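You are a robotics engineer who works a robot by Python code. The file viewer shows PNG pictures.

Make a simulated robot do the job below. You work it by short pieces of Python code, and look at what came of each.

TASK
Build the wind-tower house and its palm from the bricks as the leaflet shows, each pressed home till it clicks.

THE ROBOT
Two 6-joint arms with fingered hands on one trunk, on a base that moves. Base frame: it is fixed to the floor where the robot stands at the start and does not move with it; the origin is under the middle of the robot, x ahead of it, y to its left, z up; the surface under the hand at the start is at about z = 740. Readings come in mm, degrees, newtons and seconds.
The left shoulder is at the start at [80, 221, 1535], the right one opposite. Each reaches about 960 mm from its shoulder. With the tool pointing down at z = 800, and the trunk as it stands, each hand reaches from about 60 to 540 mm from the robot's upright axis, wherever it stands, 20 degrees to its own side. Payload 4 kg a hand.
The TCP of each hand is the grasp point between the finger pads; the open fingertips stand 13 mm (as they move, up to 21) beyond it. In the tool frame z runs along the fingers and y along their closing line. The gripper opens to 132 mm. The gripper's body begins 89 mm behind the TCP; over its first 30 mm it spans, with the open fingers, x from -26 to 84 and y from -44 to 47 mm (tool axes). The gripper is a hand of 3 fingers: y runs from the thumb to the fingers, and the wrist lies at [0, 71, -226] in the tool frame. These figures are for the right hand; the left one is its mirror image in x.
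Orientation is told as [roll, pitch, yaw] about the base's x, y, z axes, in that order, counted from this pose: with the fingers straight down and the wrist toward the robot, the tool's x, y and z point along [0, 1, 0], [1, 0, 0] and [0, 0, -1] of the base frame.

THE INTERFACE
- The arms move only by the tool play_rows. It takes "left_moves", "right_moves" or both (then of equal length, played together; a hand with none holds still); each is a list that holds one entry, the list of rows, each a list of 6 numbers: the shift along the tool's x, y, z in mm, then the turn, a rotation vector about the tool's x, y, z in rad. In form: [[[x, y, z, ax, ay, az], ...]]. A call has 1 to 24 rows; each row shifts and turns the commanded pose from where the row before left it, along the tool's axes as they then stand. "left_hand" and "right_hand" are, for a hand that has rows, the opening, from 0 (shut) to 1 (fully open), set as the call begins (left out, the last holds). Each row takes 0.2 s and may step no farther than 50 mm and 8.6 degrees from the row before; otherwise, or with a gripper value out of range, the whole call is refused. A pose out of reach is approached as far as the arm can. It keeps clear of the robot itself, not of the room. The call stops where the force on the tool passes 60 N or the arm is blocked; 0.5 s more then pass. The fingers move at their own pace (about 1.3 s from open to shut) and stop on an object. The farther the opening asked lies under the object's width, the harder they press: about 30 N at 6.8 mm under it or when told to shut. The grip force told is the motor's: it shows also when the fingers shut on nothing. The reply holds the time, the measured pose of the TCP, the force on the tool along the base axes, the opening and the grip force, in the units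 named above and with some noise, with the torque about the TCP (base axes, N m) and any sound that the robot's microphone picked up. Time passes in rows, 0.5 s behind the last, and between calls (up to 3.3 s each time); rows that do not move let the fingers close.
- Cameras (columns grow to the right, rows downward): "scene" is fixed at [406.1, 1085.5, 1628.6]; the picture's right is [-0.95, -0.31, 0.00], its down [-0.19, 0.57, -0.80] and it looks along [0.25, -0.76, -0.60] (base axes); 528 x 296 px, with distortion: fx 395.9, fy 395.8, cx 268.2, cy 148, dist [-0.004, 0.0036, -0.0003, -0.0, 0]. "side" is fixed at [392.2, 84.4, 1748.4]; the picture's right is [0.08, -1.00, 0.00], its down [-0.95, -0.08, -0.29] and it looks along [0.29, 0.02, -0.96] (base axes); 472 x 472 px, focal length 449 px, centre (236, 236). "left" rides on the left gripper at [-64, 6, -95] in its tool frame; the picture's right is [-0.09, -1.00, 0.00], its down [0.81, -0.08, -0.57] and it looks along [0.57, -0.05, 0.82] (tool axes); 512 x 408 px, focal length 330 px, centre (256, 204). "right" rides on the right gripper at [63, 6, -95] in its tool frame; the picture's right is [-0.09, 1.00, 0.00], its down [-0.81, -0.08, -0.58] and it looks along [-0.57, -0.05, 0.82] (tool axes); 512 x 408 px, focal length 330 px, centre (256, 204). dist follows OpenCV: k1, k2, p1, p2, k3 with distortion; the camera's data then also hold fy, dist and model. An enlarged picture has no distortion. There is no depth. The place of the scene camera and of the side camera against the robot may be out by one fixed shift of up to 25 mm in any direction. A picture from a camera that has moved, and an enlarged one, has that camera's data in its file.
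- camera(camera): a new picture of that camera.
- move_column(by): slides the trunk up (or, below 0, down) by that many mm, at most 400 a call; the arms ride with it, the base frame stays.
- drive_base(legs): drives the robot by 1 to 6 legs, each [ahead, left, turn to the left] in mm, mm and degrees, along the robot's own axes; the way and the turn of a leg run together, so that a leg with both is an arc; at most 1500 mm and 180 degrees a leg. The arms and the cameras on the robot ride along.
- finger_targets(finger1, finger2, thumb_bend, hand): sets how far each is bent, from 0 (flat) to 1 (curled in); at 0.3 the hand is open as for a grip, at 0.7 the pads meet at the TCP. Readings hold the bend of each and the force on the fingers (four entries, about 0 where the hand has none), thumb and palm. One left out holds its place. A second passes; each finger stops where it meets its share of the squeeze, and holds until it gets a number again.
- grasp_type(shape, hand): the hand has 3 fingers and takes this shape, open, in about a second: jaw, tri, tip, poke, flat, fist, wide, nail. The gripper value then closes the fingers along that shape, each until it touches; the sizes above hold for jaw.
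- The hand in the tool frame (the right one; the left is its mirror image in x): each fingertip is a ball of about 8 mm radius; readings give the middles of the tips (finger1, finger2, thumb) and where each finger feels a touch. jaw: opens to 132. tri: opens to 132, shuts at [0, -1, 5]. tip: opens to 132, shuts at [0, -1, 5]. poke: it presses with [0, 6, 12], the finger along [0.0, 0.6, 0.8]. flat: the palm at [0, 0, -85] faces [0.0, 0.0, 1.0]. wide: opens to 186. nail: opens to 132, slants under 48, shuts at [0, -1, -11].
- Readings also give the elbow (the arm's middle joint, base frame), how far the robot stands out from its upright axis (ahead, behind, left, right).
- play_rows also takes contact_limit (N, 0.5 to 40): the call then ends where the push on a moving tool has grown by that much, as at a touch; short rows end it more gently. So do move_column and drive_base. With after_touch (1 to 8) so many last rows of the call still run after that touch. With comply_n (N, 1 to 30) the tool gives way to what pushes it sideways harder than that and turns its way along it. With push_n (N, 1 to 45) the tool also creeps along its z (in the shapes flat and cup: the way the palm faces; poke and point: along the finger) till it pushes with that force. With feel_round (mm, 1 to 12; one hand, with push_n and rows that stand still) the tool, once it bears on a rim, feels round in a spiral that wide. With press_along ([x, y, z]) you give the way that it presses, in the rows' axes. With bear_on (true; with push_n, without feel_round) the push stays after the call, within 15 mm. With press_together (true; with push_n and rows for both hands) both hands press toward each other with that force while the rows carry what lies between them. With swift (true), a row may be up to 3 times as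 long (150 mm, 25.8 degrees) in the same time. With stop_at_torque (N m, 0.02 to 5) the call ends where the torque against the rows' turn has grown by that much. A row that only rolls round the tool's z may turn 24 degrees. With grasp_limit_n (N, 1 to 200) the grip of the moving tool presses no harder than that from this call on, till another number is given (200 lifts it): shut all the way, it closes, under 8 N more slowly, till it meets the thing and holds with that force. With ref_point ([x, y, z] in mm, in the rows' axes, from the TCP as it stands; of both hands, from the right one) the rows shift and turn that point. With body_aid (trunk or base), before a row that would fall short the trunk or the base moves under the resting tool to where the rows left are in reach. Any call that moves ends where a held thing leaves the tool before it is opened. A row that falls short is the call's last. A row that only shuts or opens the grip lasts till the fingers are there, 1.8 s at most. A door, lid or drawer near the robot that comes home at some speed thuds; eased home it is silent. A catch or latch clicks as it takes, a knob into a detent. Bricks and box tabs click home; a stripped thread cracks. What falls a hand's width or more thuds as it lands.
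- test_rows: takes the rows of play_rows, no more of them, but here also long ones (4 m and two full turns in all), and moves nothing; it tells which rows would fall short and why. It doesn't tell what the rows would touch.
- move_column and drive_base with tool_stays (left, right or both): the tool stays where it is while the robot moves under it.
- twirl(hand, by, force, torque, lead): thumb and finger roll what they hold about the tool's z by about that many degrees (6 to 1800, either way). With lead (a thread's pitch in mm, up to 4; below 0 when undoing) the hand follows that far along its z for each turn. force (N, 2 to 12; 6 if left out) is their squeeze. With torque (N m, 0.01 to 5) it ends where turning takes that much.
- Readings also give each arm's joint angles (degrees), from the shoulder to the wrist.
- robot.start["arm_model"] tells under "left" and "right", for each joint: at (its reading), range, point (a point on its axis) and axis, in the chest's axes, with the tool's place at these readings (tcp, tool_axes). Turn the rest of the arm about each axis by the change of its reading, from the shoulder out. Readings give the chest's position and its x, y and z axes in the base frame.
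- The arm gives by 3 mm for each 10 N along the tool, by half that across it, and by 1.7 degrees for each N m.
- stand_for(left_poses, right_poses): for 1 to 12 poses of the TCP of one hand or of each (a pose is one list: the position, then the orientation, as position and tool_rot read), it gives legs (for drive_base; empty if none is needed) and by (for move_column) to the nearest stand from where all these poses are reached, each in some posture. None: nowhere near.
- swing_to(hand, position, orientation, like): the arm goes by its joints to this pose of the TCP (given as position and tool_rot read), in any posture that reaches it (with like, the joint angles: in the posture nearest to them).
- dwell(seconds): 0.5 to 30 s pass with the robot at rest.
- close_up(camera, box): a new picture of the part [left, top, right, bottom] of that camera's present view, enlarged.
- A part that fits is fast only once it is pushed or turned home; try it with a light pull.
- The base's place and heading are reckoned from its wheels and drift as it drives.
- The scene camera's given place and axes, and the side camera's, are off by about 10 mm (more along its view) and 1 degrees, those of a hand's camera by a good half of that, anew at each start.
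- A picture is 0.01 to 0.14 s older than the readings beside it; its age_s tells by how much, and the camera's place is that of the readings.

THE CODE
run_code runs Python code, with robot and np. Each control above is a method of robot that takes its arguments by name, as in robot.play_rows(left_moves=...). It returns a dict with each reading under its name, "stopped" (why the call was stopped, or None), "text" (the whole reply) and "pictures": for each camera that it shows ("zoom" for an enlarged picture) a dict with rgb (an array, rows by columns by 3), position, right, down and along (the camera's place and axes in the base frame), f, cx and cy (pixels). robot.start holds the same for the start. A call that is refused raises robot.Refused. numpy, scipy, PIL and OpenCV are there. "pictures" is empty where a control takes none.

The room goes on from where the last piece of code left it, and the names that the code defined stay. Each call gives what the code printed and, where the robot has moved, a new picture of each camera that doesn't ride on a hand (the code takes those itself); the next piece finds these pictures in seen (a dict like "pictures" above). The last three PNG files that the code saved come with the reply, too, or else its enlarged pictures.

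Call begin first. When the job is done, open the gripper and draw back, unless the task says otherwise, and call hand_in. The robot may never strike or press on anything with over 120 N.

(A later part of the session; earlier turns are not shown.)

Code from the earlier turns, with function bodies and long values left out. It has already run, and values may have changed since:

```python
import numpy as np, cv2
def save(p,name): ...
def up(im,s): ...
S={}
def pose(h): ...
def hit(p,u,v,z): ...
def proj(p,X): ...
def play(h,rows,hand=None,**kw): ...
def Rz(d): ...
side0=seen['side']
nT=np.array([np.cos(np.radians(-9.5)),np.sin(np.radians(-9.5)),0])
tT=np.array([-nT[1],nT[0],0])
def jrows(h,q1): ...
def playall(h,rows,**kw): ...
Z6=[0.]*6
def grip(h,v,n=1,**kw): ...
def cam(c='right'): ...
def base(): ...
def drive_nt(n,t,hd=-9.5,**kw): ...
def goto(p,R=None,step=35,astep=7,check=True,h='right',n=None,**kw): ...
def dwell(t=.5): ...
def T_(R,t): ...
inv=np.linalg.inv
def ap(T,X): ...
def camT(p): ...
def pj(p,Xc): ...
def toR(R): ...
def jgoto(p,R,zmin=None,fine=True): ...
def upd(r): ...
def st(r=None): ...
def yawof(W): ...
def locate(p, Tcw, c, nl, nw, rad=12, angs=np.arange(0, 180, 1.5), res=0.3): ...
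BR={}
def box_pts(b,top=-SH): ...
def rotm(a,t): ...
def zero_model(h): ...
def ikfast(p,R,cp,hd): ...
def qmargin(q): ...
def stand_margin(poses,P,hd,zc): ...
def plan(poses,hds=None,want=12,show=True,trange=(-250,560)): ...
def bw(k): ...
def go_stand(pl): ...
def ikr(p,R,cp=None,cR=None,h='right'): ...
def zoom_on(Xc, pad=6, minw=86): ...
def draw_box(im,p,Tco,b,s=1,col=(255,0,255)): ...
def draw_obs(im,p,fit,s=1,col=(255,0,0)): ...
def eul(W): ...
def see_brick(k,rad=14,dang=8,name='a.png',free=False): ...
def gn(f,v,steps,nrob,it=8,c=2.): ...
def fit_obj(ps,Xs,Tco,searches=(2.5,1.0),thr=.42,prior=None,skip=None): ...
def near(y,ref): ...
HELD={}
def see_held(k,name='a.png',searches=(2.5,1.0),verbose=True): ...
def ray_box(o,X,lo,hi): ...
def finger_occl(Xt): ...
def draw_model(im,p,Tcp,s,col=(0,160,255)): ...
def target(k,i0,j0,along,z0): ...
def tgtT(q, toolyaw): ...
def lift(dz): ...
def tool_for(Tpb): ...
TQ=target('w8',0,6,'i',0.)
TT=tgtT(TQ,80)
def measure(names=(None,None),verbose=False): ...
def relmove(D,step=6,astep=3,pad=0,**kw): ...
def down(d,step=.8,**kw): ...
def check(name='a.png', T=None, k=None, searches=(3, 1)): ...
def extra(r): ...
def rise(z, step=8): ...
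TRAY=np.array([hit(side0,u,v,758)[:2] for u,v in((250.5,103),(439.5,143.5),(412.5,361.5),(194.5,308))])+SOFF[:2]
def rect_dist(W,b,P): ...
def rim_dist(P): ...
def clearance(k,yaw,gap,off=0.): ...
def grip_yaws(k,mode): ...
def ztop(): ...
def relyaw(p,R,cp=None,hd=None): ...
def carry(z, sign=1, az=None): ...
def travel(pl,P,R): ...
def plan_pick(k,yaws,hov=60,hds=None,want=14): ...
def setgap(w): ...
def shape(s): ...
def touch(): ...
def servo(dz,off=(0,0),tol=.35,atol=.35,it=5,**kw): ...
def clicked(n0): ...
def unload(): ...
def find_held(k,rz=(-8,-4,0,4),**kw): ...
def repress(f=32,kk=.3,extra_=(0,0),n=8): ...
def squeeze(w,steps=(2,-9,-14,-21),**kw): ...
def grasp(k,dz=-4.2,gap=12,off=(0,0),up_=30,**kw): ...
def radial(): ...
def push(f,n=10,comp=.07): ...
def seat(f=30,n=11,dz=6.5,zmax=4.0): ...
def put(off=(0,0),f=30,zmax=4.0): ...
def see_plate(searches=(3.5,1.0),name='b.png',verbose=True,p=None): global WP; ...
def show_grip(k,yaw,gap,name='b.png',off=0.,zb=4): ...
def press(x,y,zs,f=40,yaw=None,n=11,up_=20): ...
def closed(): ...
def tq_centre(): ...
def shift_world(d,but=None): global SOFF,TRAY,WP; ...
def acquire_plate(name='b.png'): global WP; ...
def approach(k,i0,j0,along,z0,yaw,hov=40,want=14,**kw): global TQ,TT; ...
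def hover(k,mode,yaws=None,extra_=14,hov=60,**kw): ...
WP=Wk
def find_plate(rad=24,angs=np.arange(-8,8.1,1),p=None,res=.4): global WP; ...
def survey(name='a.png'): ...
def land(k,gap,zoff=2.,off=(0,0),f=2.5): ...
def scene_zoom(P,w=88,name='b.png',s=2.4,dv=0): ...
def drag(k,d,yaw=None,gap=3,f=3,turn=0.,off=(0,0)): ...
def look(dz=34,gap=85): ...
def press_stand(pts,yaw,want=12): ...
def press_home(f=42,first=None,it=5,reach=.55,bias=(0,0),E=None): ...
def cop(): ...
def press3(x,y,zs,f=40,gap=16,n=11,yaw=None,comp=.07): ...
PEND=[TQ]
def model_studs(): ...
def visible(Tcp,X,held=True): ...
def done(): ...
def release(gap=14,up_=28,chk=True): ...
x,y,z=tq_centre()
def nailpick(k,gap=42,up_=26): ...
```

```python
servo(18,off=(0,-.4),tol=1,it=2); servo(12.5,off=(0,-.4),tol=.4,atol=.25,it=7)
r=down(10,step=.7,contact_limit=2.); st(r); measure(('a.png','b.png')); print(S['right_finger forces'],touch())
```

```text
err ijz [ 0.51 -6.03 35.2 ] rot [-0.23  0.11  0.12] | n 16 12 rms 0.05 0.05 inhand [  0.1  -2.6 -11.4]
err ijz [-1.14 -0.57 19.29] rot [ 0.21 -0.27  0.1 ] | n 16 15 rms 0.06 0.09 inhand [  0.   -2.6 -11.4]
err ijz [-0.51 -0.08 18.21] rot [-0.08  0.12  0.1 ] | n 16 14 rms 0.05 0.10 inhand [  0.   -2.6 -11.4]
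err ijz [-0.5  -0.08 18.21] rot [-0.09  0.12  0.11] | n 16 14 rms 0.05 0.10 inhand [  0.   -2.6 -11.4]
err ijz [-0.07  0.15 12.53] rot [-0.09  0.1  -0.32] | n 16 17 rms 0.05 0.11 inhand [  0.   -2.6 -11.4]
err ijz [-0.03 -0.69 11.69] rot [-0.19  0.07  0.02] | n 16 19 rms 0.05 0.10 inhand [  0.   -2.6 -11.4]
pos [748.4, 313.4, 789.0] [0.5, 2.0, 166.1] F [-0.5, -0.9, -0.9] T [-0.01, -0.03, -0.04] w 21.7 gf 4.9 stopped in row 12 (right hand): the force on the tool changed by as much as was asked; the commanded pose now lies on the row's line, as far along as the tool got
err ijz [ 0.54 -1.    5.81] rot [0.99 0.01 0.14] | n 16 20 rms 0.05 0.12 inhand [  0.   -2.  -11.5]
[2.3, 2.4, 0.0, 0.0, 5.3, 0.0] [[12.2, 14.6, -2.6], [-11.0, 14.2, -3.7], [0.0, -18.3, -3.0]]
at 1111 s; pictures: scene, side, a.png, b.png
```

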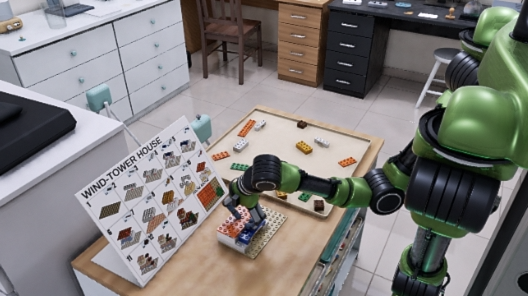

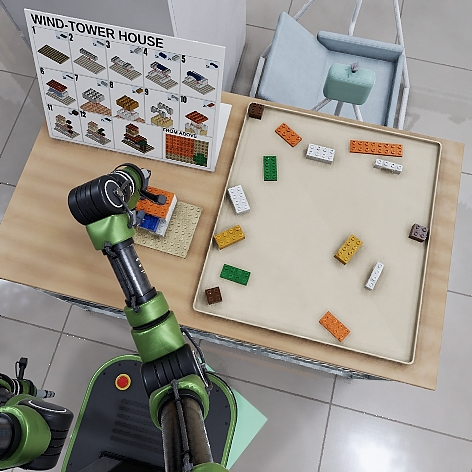

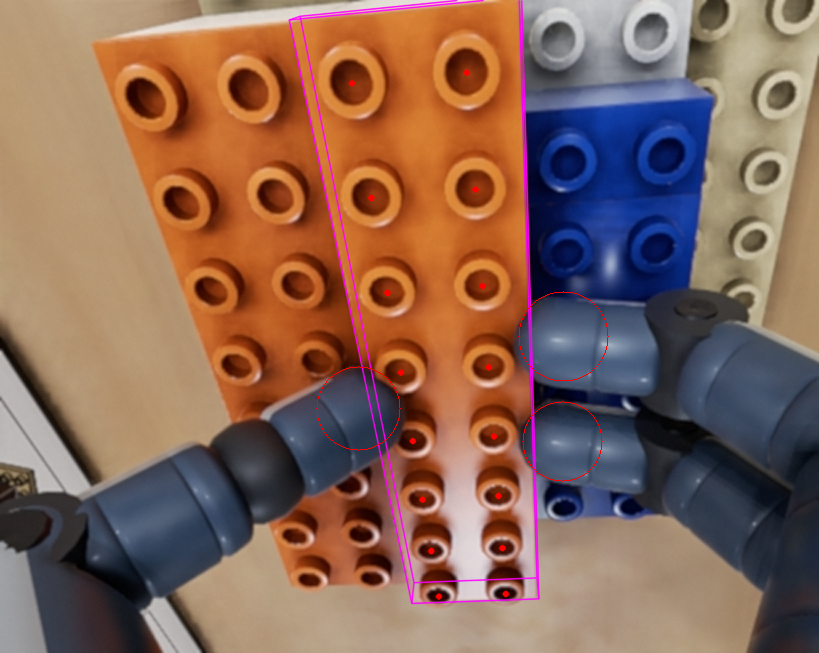

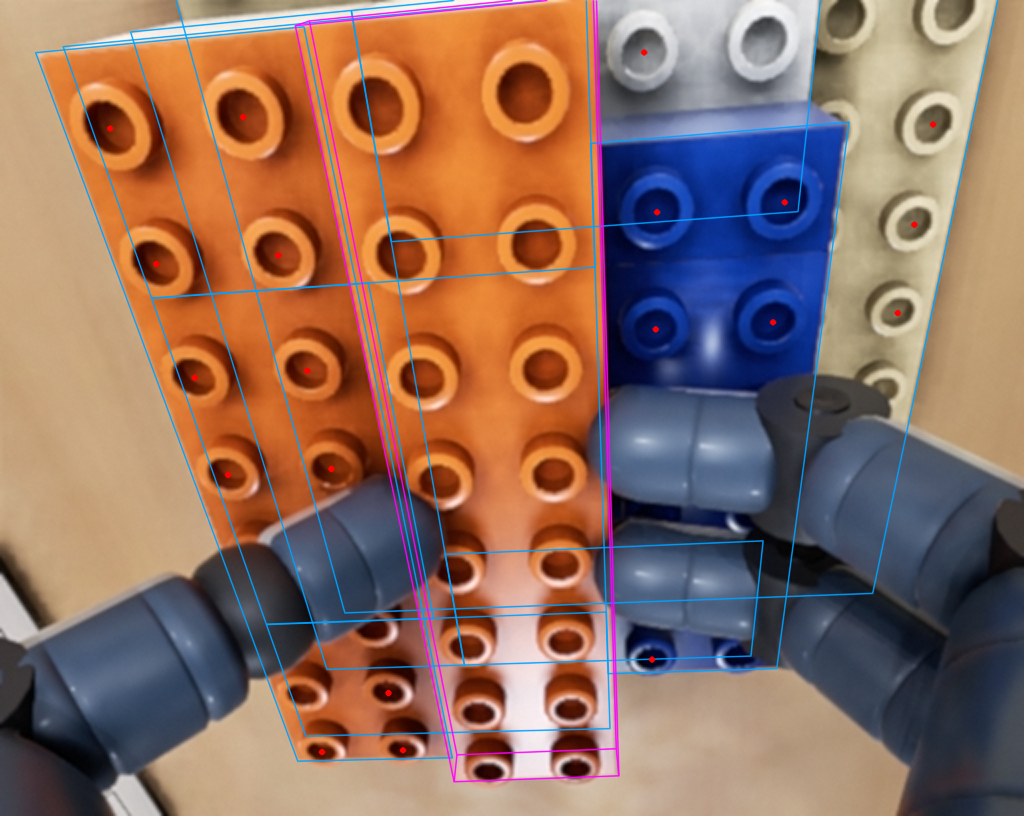

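```python
def trim(dz,off=(0,0),tol=.35,atol=.25,it=5):
    for i in range(it+1):
        Tpb,E,a=measure()
        if (np.hypot(*(E[:2]-off))<tol and abs(a[2])<atol) or i==it: return E,a
        T=Tpb.copy(); T[:3,:3]=Rz(-a[2])@T[:3,:3]; T[:3,3]=TT[:3,3]+[off[0],off[1],dz]
        relmove(HELD['Ttb']@inv(Tpb)@T@inv(HELD['Ttb']),pad=1)
E,a=trim(6.1,(0,-.3)); st()
```

```text
err ijz [ 0.55 -1.    5.83] rot [1.01 0.01 0.14] | n 16 19 rms 0.06 0.09 inhand [  0.   -2.  -11.5]
err ijz [ 0.11 -0.47  5.99] rot [0.92 0.03 0.14] | n 16 18 rms 0.06 0.13 inhand [  0.   -2.  -11.5]
pos [750.1, 313.9, 789.7] [0.5, 2.0, 166.1] F [-1.3, -0.1, -0.6] T [0.04, -0.02, 0.01] w 21.7 gf 4.8
at 1111 s; pictures: scene, side, 1211_zoom.png, 1213_zoom.png, 1214_zoom.png
```

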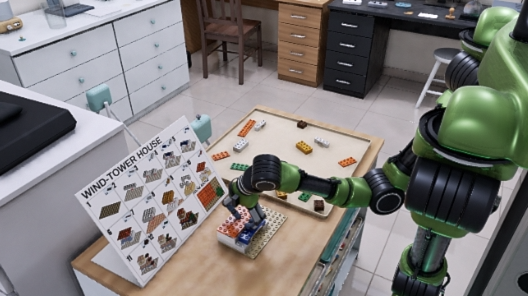

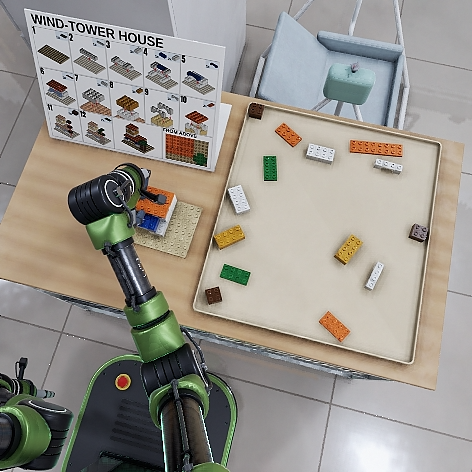

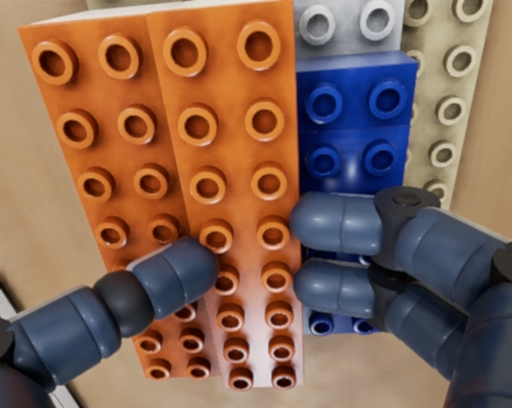

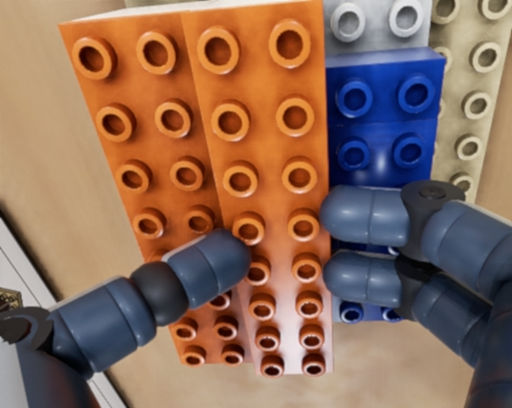

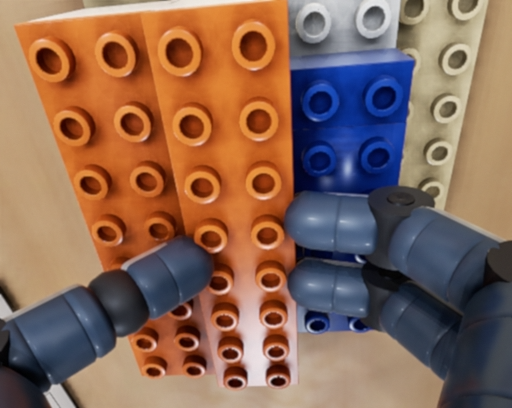

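```python
def nailrelease(w=29):
    r=grip('right',w/131.5,3,grasp_limit_n=200); HELD['k']=None; PEND[:]=[TQ]; st(r)
    r=down(-8,step=1.5); st(r); r=down(-26,step=5); shape('jaw'); setgap(85); return check()
nailrelease();
```

```text
pos [750.2, 314.1, 790.1] [0.3, 2.1, 166.1] F [-0.3, 0.9, 1.5] T [0.0, 0.0, -0.01] w 29.3 gf 0.1 None
pos [748.9, 313.7, 798.1] [0.5, 2.0, 166.1] F [-0.4, -0.2, -0.7] T [0.0, -0.01, 0.02] w 27.9 gf 0.0 None
CHECK or8B ijz [-0.03 -0.27  3.67] rot [ 1.53 -0.04 -0.02] | n 16 31 rms 0.04 0.10 plate [693.2 396.3 749.6] -104.51
at 1119 s; pictures: scene, side, a.png
```

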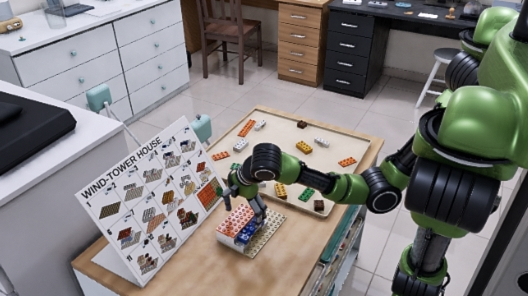

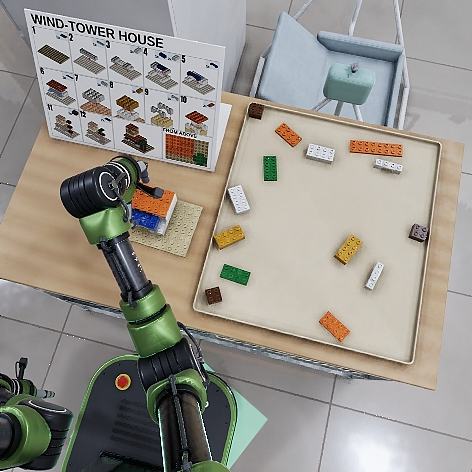

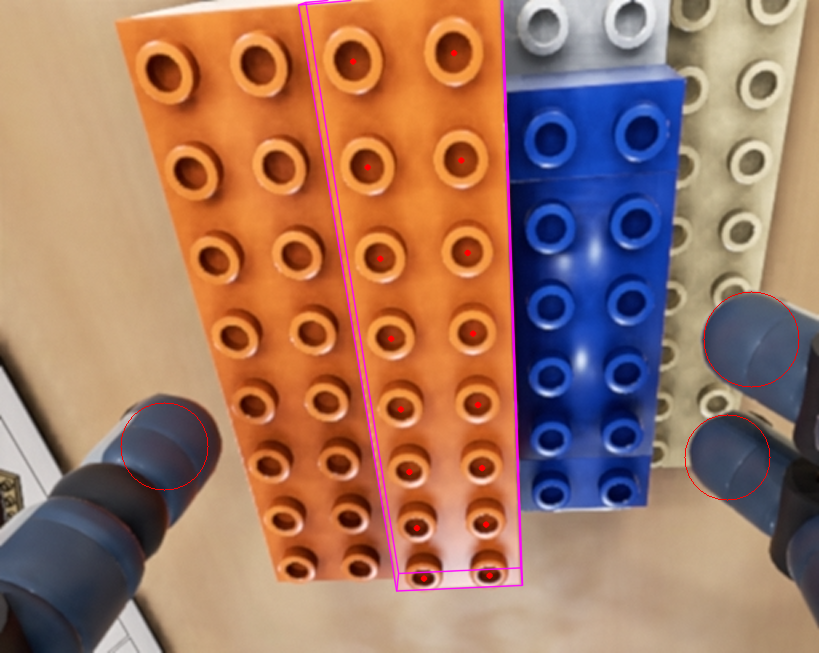

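```python
x,y,z=tq_centre(); yw=yawof(WP)+180
press_stand([(x,y,z)],yw)
print(press3(x,y+1.5,z+3.5,38,gap=72)); look();
```

```text
plan margin 12.7 n 56 t 630 hd -10.9 zc 1380 | now n 121 t 358 zc 1231
plate index [(39.0, 0, 0, 45, 48), (23.5, -1, 0, 40, 48), (12.5, 1, 0, 37, 49)]
plate [692.6 395.6 749.9] [  -0.06   -0.05 -104.82] n 45 / 48 rms 0.063 sd [0.01 0.02 0.04 0.01 0.01 0.01]
plate shift [-1.3 -0.8  0.3]
  >> heard: click
press 64 81.5 z 812.3 -> 806.0 F [-2.7, -3.3, 38.8] CoP ij [-25.1  -8.5] [[12.0, 43.7, 4.6], [-11.6, 44.1, 5.2], [-0.3, -45.1, 3.5]] None
['heard: click']
CHECK or8B ijz [-0.04  0.02  0.03] rot [ 0.26 -0.07  0.03] | n 13 48 rms 0.02 0.07 plate [691.7 397.3 749.9] -104.67
at 1145 s; pictures: scene, side, a.png
```

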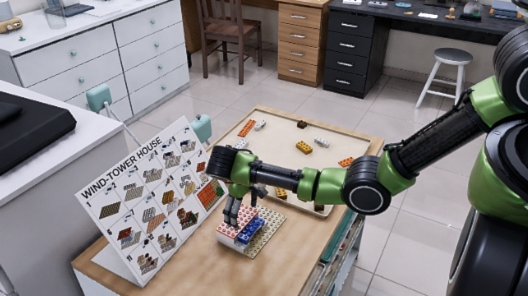

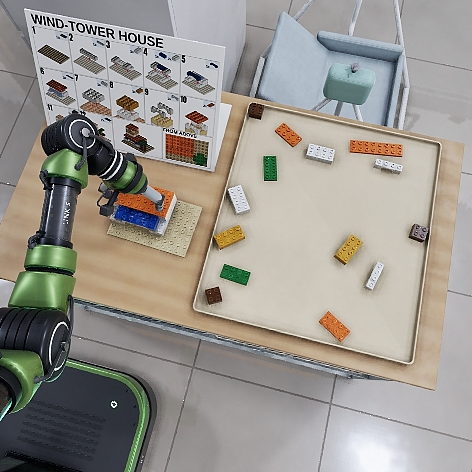

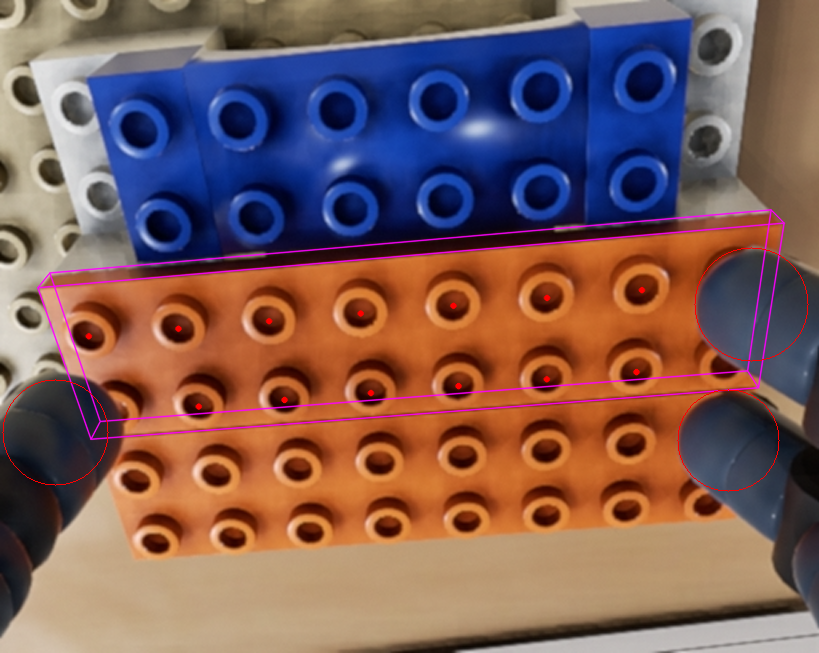

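```python
done()
def best_stands(poses,hds,nmaxs,zs=np.arange(980,1481,50),ts=np.arange(-450,700,40)):
    poses=[(np.array(p,float),toR(R)) for p,R in poses]; out=[]
    for hd,n in zip(hds,nmaxs):
        o=max((stand_margin(poses,n*nT+t*tT,hd,zc),t,zc) for t in ts for zc in zs); out.append('hd %.0f: m %.1f t %.0f zc %.0f'%((hd,)+o))
    return ' | '.join(out)
for k,ys in dict(archA=(168,78,258),or8A=(178,),w1=(169,79,259),or4A=(139,-41),brownA=(171,81,261),grA=(94,-86)).items():
    c=bw(k)[:3,3]
    for y in ys: print(k,y,best_stands([(c+[0,0,-14],y),(c+[0,0,45],y)],(-11,34,79),(116,55,116)))
print(S['stands out'],S['trunk travel left (down, up)'])
```

```text
placed ['w8', 'w4', 'w6', 'w5', 'blue', 'w3', 'barch', 'or8C', 'or8B']
archA 168 hd -11: m 5.8 t -90 zc 1080 | hd 34: m 12.6 t -330 zc 1130 | hd 79: m 16.1 t -450 zc 1330
archA 78 hd -11: m -99.0 t 670 zc 1480 | hd 34: m 13.3 t 230 zc 1080 | hd 79: m 12.7 t -210 zc 1330
archA 258 hd -11: m -99.0 t 670 zc 1480 | hd 34: m 15.0 t -170 zc 1130 | hd 79: m 21.5 t -450 zc 1230
or8A 178 hd -11: m -1.8 t 150 zc 1030 | hd 34: m 11.2 t 270 zc 1080 | hd 79: m 7.1 t -450 zc 1230
w1 169 hd -11: m 6.3 t 30 zc 1030 | hd 34: m 13.3 t -170 zc 1130 | hd 79: m 18.5 t -410 zc 1180
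w1 79 hd -11: m -99.0 t 670 zc 1480 | hd 34: m 13.7 t 350 zc 1130 | hd 79: m 13.0 t -10 zc 1330
w1 259 hd -11: m -99.0 t 670 zc 1480 | hd 34: m 15.5 t -50 zc 1130 | hd 79: m 22.4 t -290 zc 1230
or4A 139 hd -11: m 6.0 t 390 zc 980 | hd 34: m 20.6 t 110 zc 1080 | hd 79: m 25.7 t -130 zc 1180
or4A -41 hd -11: m -99.0 t 670 zc 1480 | hd 34: m -99.0 t 670 zc 1480 | hd 79: m -11.5 t -170 zc 1080
brownA 171 hd -11: m -99.0 t 670 zc 1480 | hd 34: m 4.8 t 590 zc 1030 | hd 79: m 12.0 t -170 zc 1130
brownA 81 hd -11: m -99.0 t 670 zc 1480 | hd 34: m -99.0 t 670 zc 1480 | hd 79: m 9.5 t 190 zc 1180
brownA 261 hd -11: m -99.0 t 670 zc 1480 | hd 34: m -99.0 t 670 zc 1480 | hd 79: m 13.8 t -50 zc 1130
grA 94 hd -11: m 19.2 t 590 zc 1080 | hd 34: m 25.4 t 550 zc 1180 | hd 79: m 20.1 t 30 zc 1380
grA -86 hd -11: m 8.1 t 190 zc 1080 | hd 34: m 15.9 t 30 zc 1230 | hd 79: m 20.8 t -210 zc 1280
[684.0, 290.0, 453.0, 305.0] [-632.0, 208.0]
at 1145 s; pictures: none, as the robot has not moved
```

```python
p1=cam('left'); print(p1['position'],base())
im=up(p1['rgb'],2)
for n in range(-1200,1,200):
    for t in range(-400,1201,400):
        X=n*nT+t*tT; Xc=ap(inv(camT(p1)),X)
        if Xc[2]>50:
            u=(pj(p1,Xc)*2).astype(int); cv2.circle(im,tuple(u),3,(255,0,0),-1); cv2.putText(im,f'{n},{t}',tuple(u),0,.5,(255,255,0),1)
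save(im,'a.png')
sc=cam('scene'); im=up(sc['rgb'],2)
for n in range(-600,601,200):
    for t in range(-1200,1,300):
        u=(proj(sc,n*nT+t*tT)*2).astype(int); cv2.circle(im,tuple(u),3,(255,0,0),-1); cv2.putText(im,f'{n},{t}',tuple(u),0,.4,(0,0,255),1)
save(im,'b.png')
```

```text
[372.2 935.9 636.7] [159.2 619.8 -11.7]
at 1145 s; pictures: a.png, b.png
```

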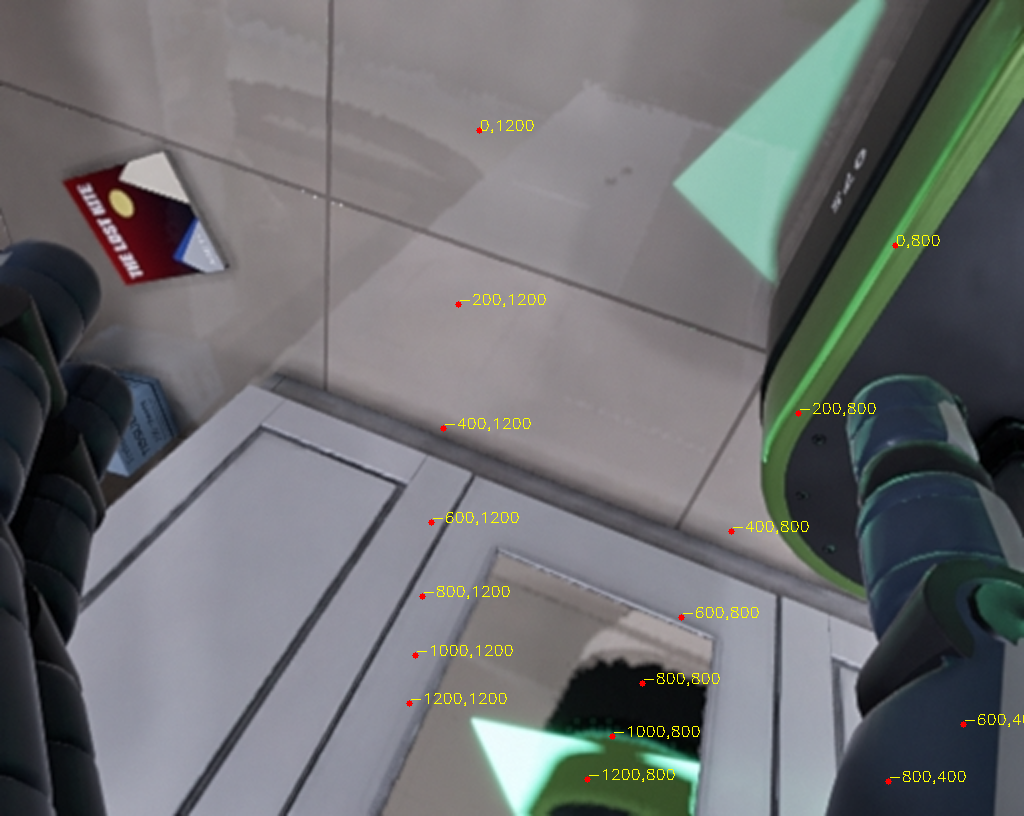

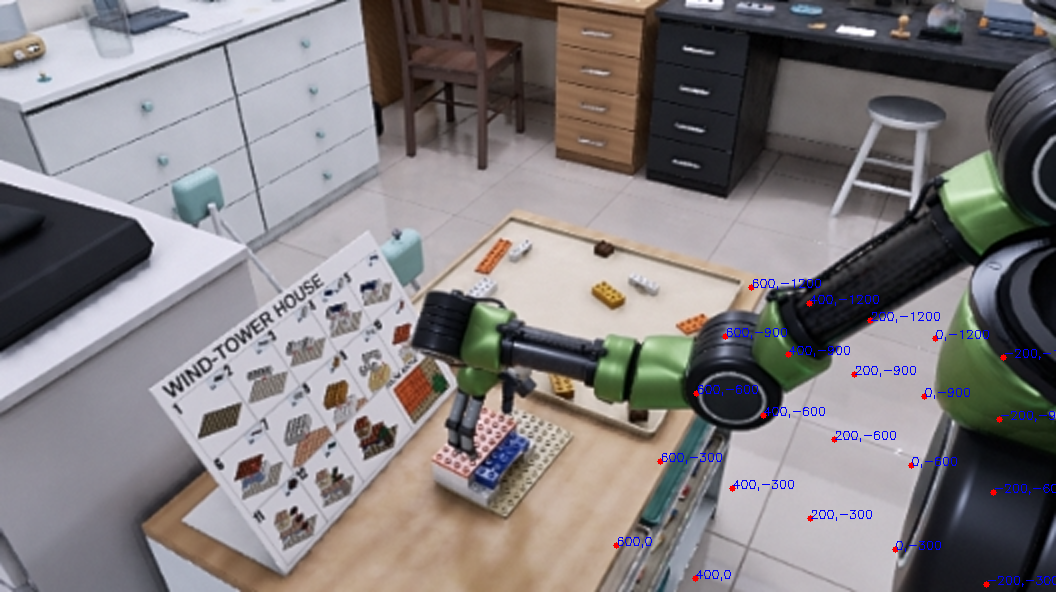

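```python
obs=[((2.5,2.3,-.2),(213,456)),((128.1,386.4,-10.5),(104,396)),((225.2,646.4,-10.2),(30,358))]
for z in (100,150,200,250,300,350):
    print(z,[ (Rz(-b[2])@(hit(side0,u,v,z)-[b[0],b[1],0]))[:2].round() for b,(u,v) in obs])
sp_=cam('side'); im=up(sp_['rgb'],2); save(im[560:944,0:500],'a.png'); save(up(side0['rgb'],2)[760:944,300:720],'b.png')
```

```text
100 [array([120., 137.]), array([123., 172.]), array([127., 195.])]
150 [array([129., 136.]), array([129., 160.]), array([131., 174.])]
200 [array([137., 134.]), array([135., 147.]), array([135., 152.])]
250 [array([145., 133.]), array([140., 134.]), array([139., 130.])]
300 [array([153., 131.]), array([146., 121.]), array([143., 108.])]
350 [array([161., 129.]), array([152., 109.]), array([148.,  86.])]
at 1145 s; pictures: a.png, b.png
```

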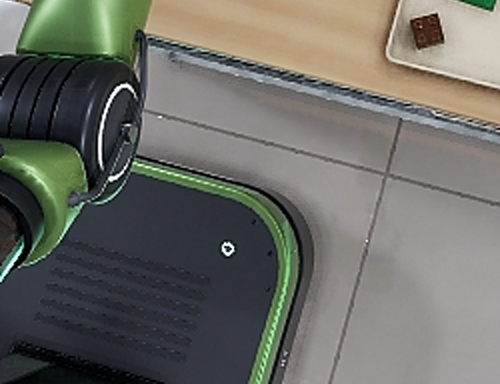

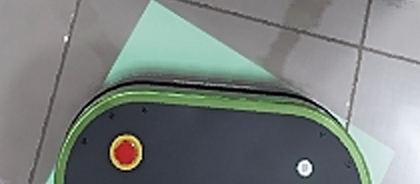

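```python
def qmargin(q):
    if q is None: return -99
    m=[(q[3]-20)*.6,(140-q[3]),q[5]+113,(-22-q[5]),(168-abs(q[6]))*.7,q[0]+55,(106-q[0])*1.5,q[1]+12,95-q[1],100-abs(q[4])]
    return min(m)
goto(pose('right')[0]+[0,0,40],step=20); carry(900,1,az=-10)
drive_nt(20,300,hd=base()[2]); upd(robot.move_column(by=50.)); print(base(),S['chest position'])
r=playall('left',jrows('left',[88,5,0,125,0,-75,0])); r=playall('left',jrows('left',[45,5,0,125,0,-75,0])); print(S['left_position'],S['left_joint angles'])
carry(950,1,az=-45); print(S['right_position'],S['stands out'])
```

```text
[ 72.7 298.3 -12.1] [76.4, 294.7, 1429.6]
[696.3, 814.4, 1195.2] [44.9, 4.9, 0.0, 124.6, -0.4, -74.4, 0.3]
[345.7, -305.0, 948.9] [519.0, 290.0, 660.0, 606.0]
at 1164 s; pictures: scene, side
```

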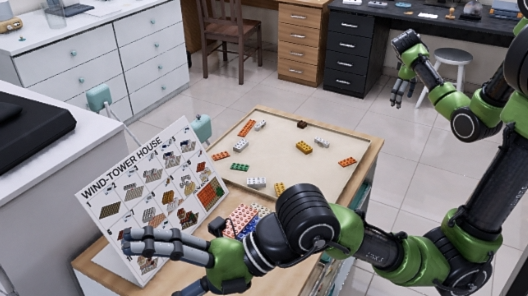

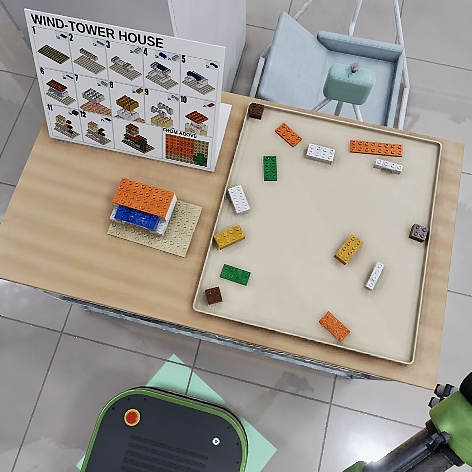

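```python
r=upd(robot.drive_base(legs=[[0,0,45]])); print(r['stopped'],base())
r=playall('left',jrows('left',[0,5,0,125,0,-75,0])); carry(950,1,az=-85)
r=upd(robot.drive_base(legs=[[0,0,float(79.3-base()[2])]])); print(r['stopped'],base(),S['stands out'],S['left_position'],S['right_position'])
```

```text
None [ 75.3 294.1  33.6]
None [ 70.8 295.9  80.3] [691.0, 290.0, 291.0, 714.0] [-34.9, 993.0, 1197.4] [745.9, 305.4, 949.7]
at 1176 s; pictures: scene, side
```

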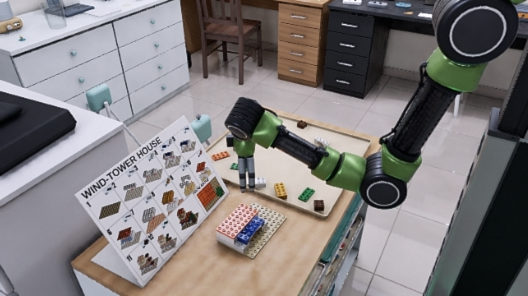

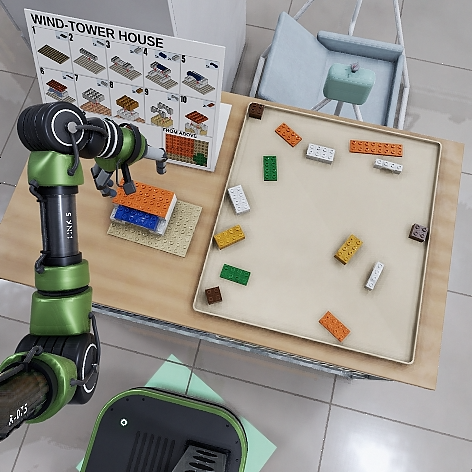

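```python
r=jgoto(ap(WP,[84,64,44.8+60]),S['right_tool_rot'][2]); setgap(120); dwell()
W0=WP.copy(); find_plate(rad=24,angs=np.arange(-5,5.1,1)); see_plate()
D=WP@inv(W0); D[2,3]=0; print('drift at plate',(ap(WP,[96,64,0])-ap(W0,[96,64,0])).round(1),yawof(D))
```

```text
find_plate 0.6267292 (np.float64(1.0), np.float64(-13.600000000000001), np.float64(-3.2))
plate [689.3 409.9 750.4] [  -0.13   -0.13 -103.24] n 80 / 82 rms 0.110 sd [0.01 0.01 0.02 0.01 0.01 0.01]
drift at plate [ 0.3 13.6  0.5] 1.4241168572223009
at 1180 s; pictures: scene, side, b.png
```

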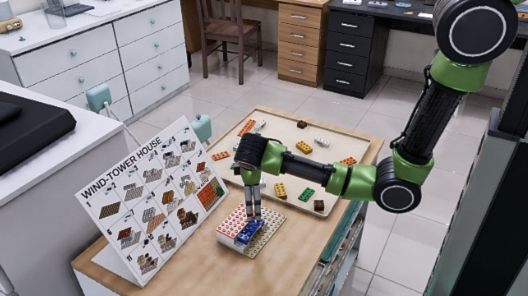

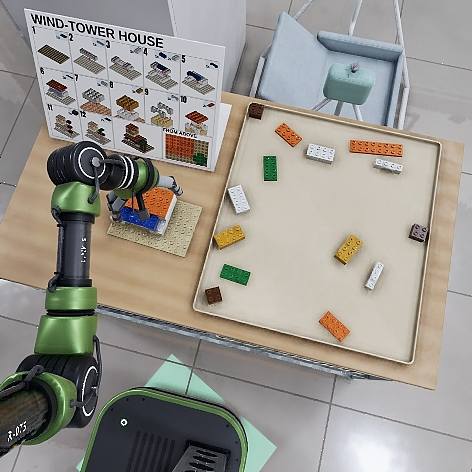

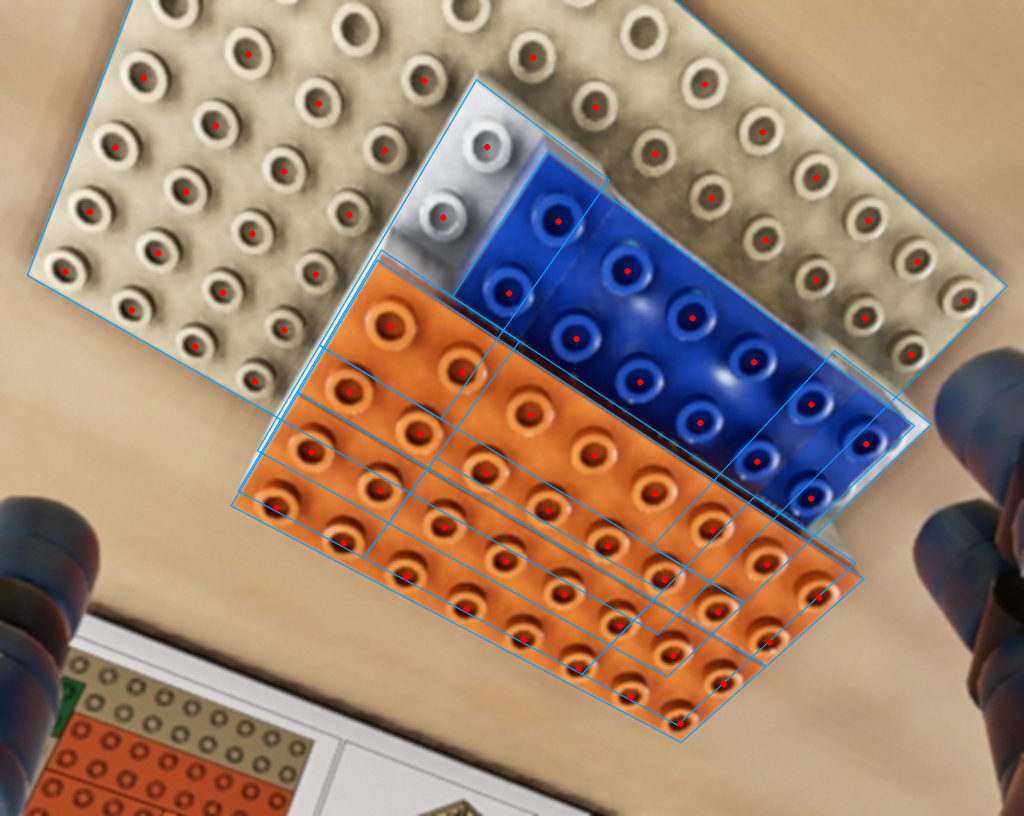

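```python
for k,b in BR.items():
    if not b.get('done'): b['W']=D@bw(k)
TRAY=ap(D,np.c_[TRAY,np.zeros(4)])[:,:2]
e=TRAY[3]-TRAY[2]; print('tray front dir',np.degrees(np.arctan2(e[1],e[0]))-90,'n',TRAY[2:]@nT[:2])
def plan(poses,hds=None,want=12,show=True,trange=None):
    poses=[(np.array(p,float),toR(R)) for p,R in poses]
    b=base(); zc0=S['chest position'][2]; n0=b[:2]@nT[:2]; t0=b[:2]@tT[:2]; hd=b[2]
    nmax=(TRAY[2:]@nT[:2]).min()-365; out=[]
    for n in sorted(set([n0,nmax,nmax-55,nmax-110,nmax-160])):
        if n>nmax+8: continue
        for t in [t0]+list(np.arange(-490,470,40)):
            P=n*nT+t*tT
            for zc in [zc0]+list(np.arange(1180,1581,50)):
                m=stand_margin(poses,P,hd,zc); mv=np.hypot(n-n0,t-t0)
                out.append((min(m,want)-(1.5 if mv>1 else 0)-mv/300-abs(zc-zc0)/200-(.3 if zc!=zc0 else 0),m,n,t,hd,zc))
    out.sort(reverse=True)
    if show: print('plan margin %.1f n %.0f t %.0f hd %.1f zc %.0f'%out[0][1:],'| now n %.0f t %.0f zc %.0f'%(n0,t0,zc0))
    return out[0][1:]
c=bw('or8A')[:3,3]+[0,32,0]
for yy in (178,): plan([(c+[0,0,-14],yy),(c+[0,0,50],yy)],want=14)
```

```text
tray front dir -7.533045082095384 n [501.07974382 484.61224786]
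plan margin 7.6 n 120 t -10 hd 80.3 zc 1380 | now n 21 t 304 zc 1430
at 1180 s; pictures: none, as the robot has not moved
```

```python
y=hover('or8A','across',yaws=[179],hov=50); print(base(),S['right_joint angles'])
p=show_grip('or8A',y,42,off=-32)
```

```text
yaw 179 margin 8.1 n 120 t -50 hd 80.3 zc 1380
pos [961.0, -214.4, 805.9] [0.1, 0.1, 179.2] F [-0.3, 0.6, 0.1] T [-0.01, -0.03, -0.02] w 85.4 gf 0.0 
or8A seen [ 950.4 -222.3  755.5] [ 0.03  0.07 87.88] n 14 rms 0.029 score 0.63
drift [-10.7  -7.    0.6] SOFF [-14.8 -24.    0. ]
[112.8 -72.3  80. ] [98.9, 32.6, 0.0, 55.0, 15.0, -49.8, 156.4]
at 1209 s; pictures: scene, side, a.png, b.png
```

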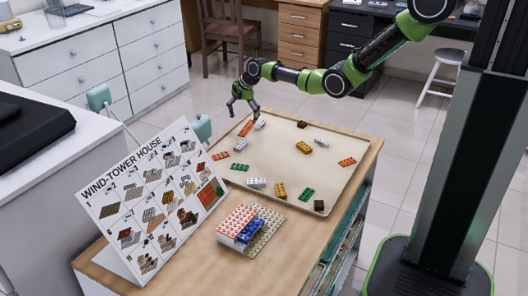

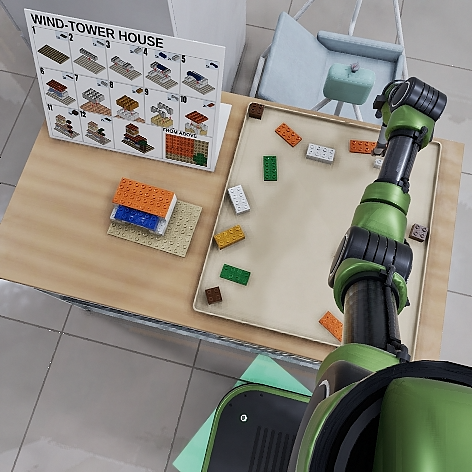

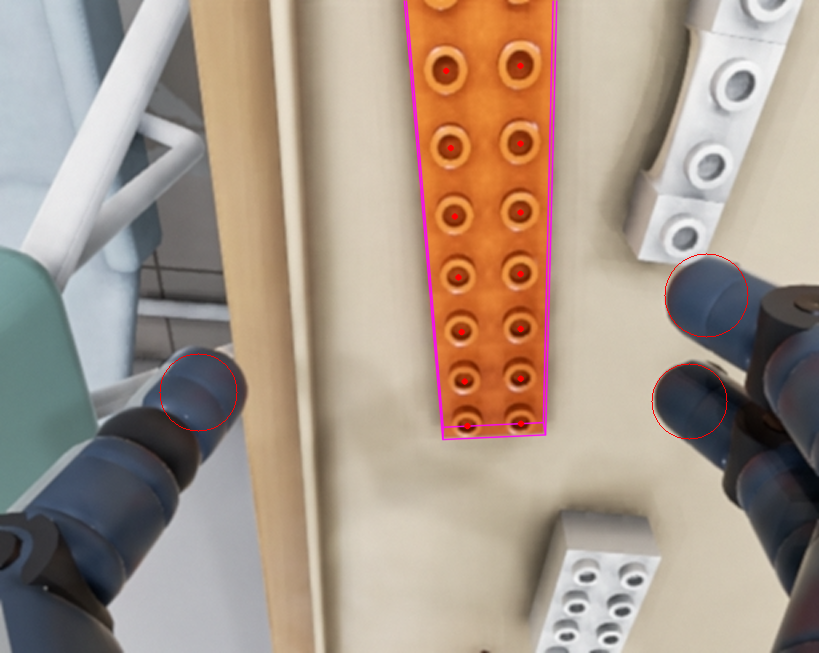

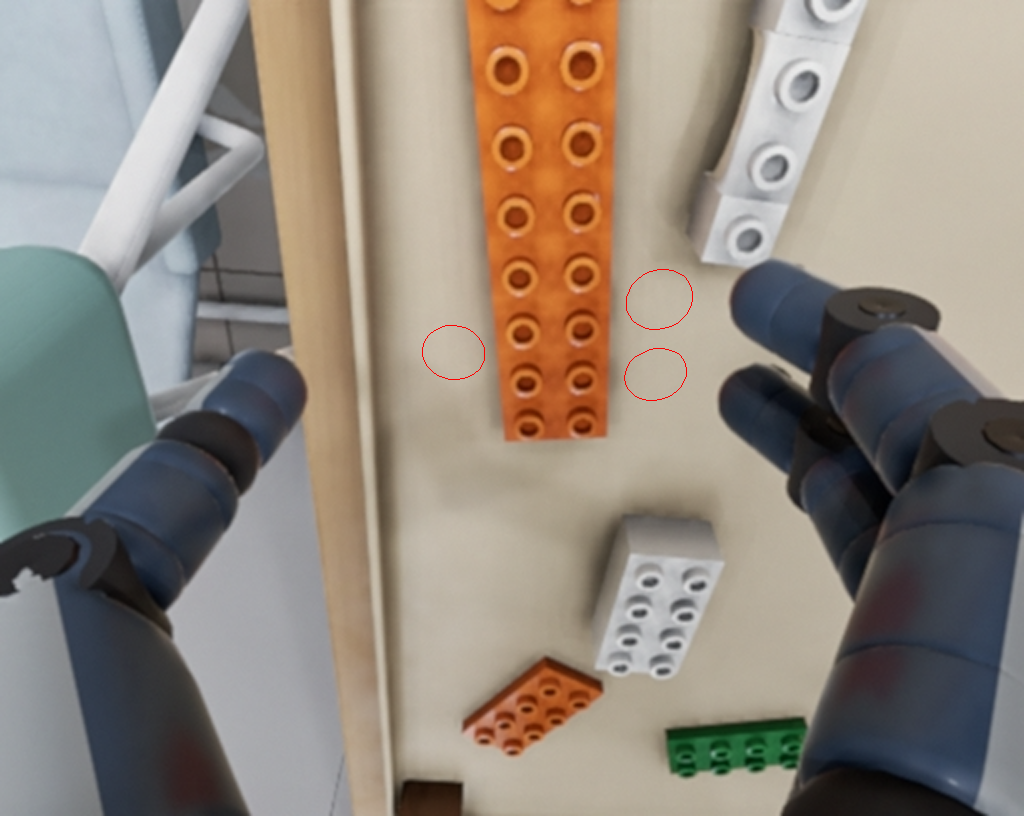

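```python
def nailpick(k,gap=42,up_=26,off=(0,0)):
    shape('nail'); land(k,gap,zoff=-9,off=off)
    r=play('right',[Z6]*4,push_n=3)
    r=play('right',[Z6]*10,hand=0.,push_n=3,grasp_limit_n=5); st(r)
    find_held(k,rz=(-2,0,2),name=None)
    r=down(-up_,step=5); st(r); print(S['right_fingertips'],S['right_finger forces'],touch())
    find_held(k,rz=(-2,0,2))
nailpick('or8A',off=(-32,0),up_=36)
```

```text
or8A seen [ 950.9 -222.3  754.3] [ 0.    0.15 87.78] n 12 rms 0.035 score 0.48
or8A seen [ 949.5 -221.3  754.2] [-0.05 -0.   87.86] n 12 rms 0.046 score 0.52
pos [951.4, -188.8, 743.7] [-0.3, 0.1, 177.7] F [0.6, -0.3, 6.1] T [0.01, -0.13, 0.0] w 41.8 gf 0.1 None
or8A seen [ 949.4 -221.3  756. ] [ 0.06 -0.01 87.9 ] n 12 rms 0.055 score 0.48
landed [ 32.5   0.7 -12.5] [[12.7, 28.8, -11.0], [-11.2, 28.9, -11.2], [0.1, -30.4, -12.7]] [0.2, 0.0, 0.1, 0.1, 1.3, 0.1]
pos [951.1, -189.8, 743.6] [-0.3, -0.1, 177.7] F [-0.5, -0.5, 3.4] T [0.0, -0.06, -0.01] w 21.4 gf 5.2 None
or8A held: in tool [ 32.39  -5.96 -11.5 ] world [ 955.8 -222.5  754.9] [ 1.13 -0.09 87.52] n 12 rms 0.045 sd [0.02 0.01 0.05 0.1  0.05 0.02]
pos [952.1, -190.0, 779.8] [-0.3, -0.3, 177.7] F [0.4, -0.6, -0.7] T [0.02, -0.01, 0.02] w 20.7 gf 4.5 None
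[[11.9, 15.3, -10.5], [-12.2, 15.7, -10.4], [0.6, -23.3, -12.0]] [1.6, 1.9, 0.0, 0.1, 3.7, 0.0] [[12.4, 9.8, -2.2], [-10.4, 8.4, -3.0], [-1.0, -22.1, -2.2]]
or8A held: in tool [ 32.42  -6.49 -11.13] world [ 957.3 -222.7  790.7] [ 3.33 -0.2  87.55] n 11 rms 0.052 sd [0.02 0.01 0.05 0.12 0.05 0.02]
at 1223 s; pictures: scene, side, a.png
```

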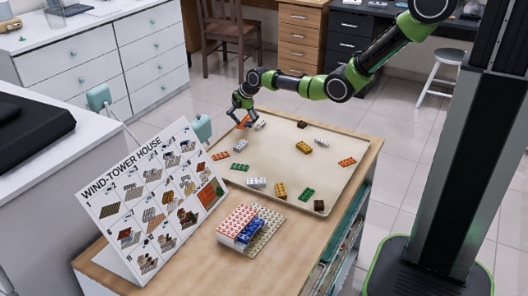

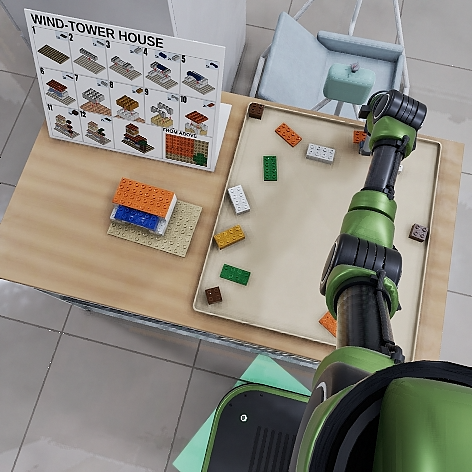

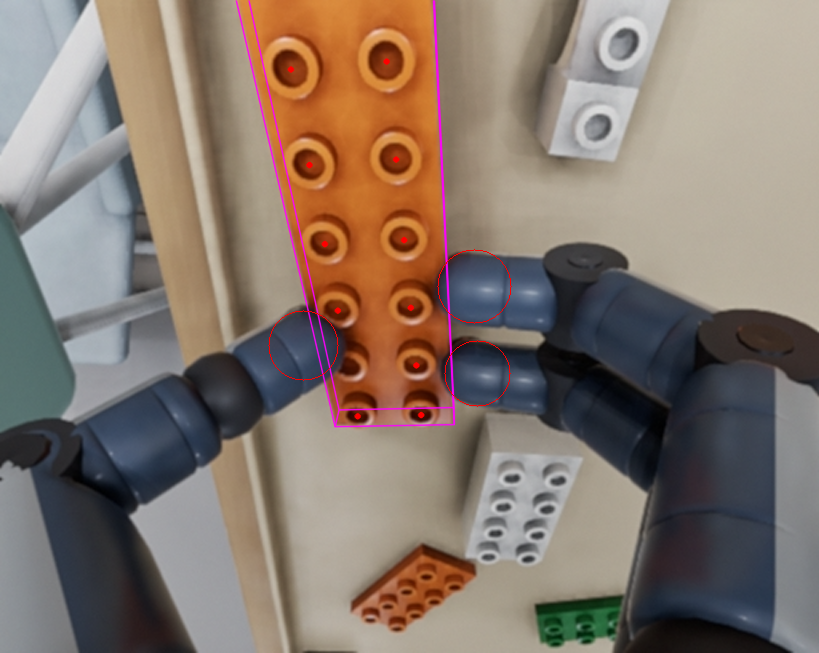

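```python
def acquire_plate(name='b.png',rad=20):
    W0=WP.copy(); find_plate(rad=rad,angs=np.arange(-3,3.1,1))
    ft=see_plate(name=name); d=ap(WP,[96,64,0])-ap(W0,[96,64,0]); print('plate shift',d.round(1)); shift_world(d,'plate'); return ft
WP=T_(np.eye(3),[6,4,0])@WP
approach('or8A',0,2,'i',38.4,166,hov=35); print(S['right_joint angles'],S['right_finger forces'])
```

```text
plan margin 28.1 n 110 t -53 hd 80.0 zc 1380 | now n 123 t -53 zc 1380
pos [719.5, 366.5, 820.8] [0.1, 2.9, 166.8] F [0.0, 0.3, 0.1] T [0.02, 0.0, 0.05] w 20.5 gf 4.9 None
or8A held: in tool [ 32.39  -6.57 -10.81] world [718.  333.6 832. ] [-1.56  0.06 76.91] n 12 rms 0.041 sd [0.02 0.01 0.05 0.1  0.05 0.02]
find_plate 0.6989643 (np.float64(0.0), np.float64(-1.2000000000000002), np.float64(6.0))
plate [691.1 406.8 750.7] [  -0.04   -0.16 -103.56] n 25 / 26 rms 0.059 sd [0.01 0.02 0.03 0.02 0.03 0.02]
plate shift [ 5.9 -0.4  0.3]
[27.1, 20.8, 0.0, 75.6, -39.5, -79.0, -112.0] [2.5, 2.2, 0.0, 0.0, 4.7, 0.0]
at 1255 s; pictures: scene, side, b.png
```

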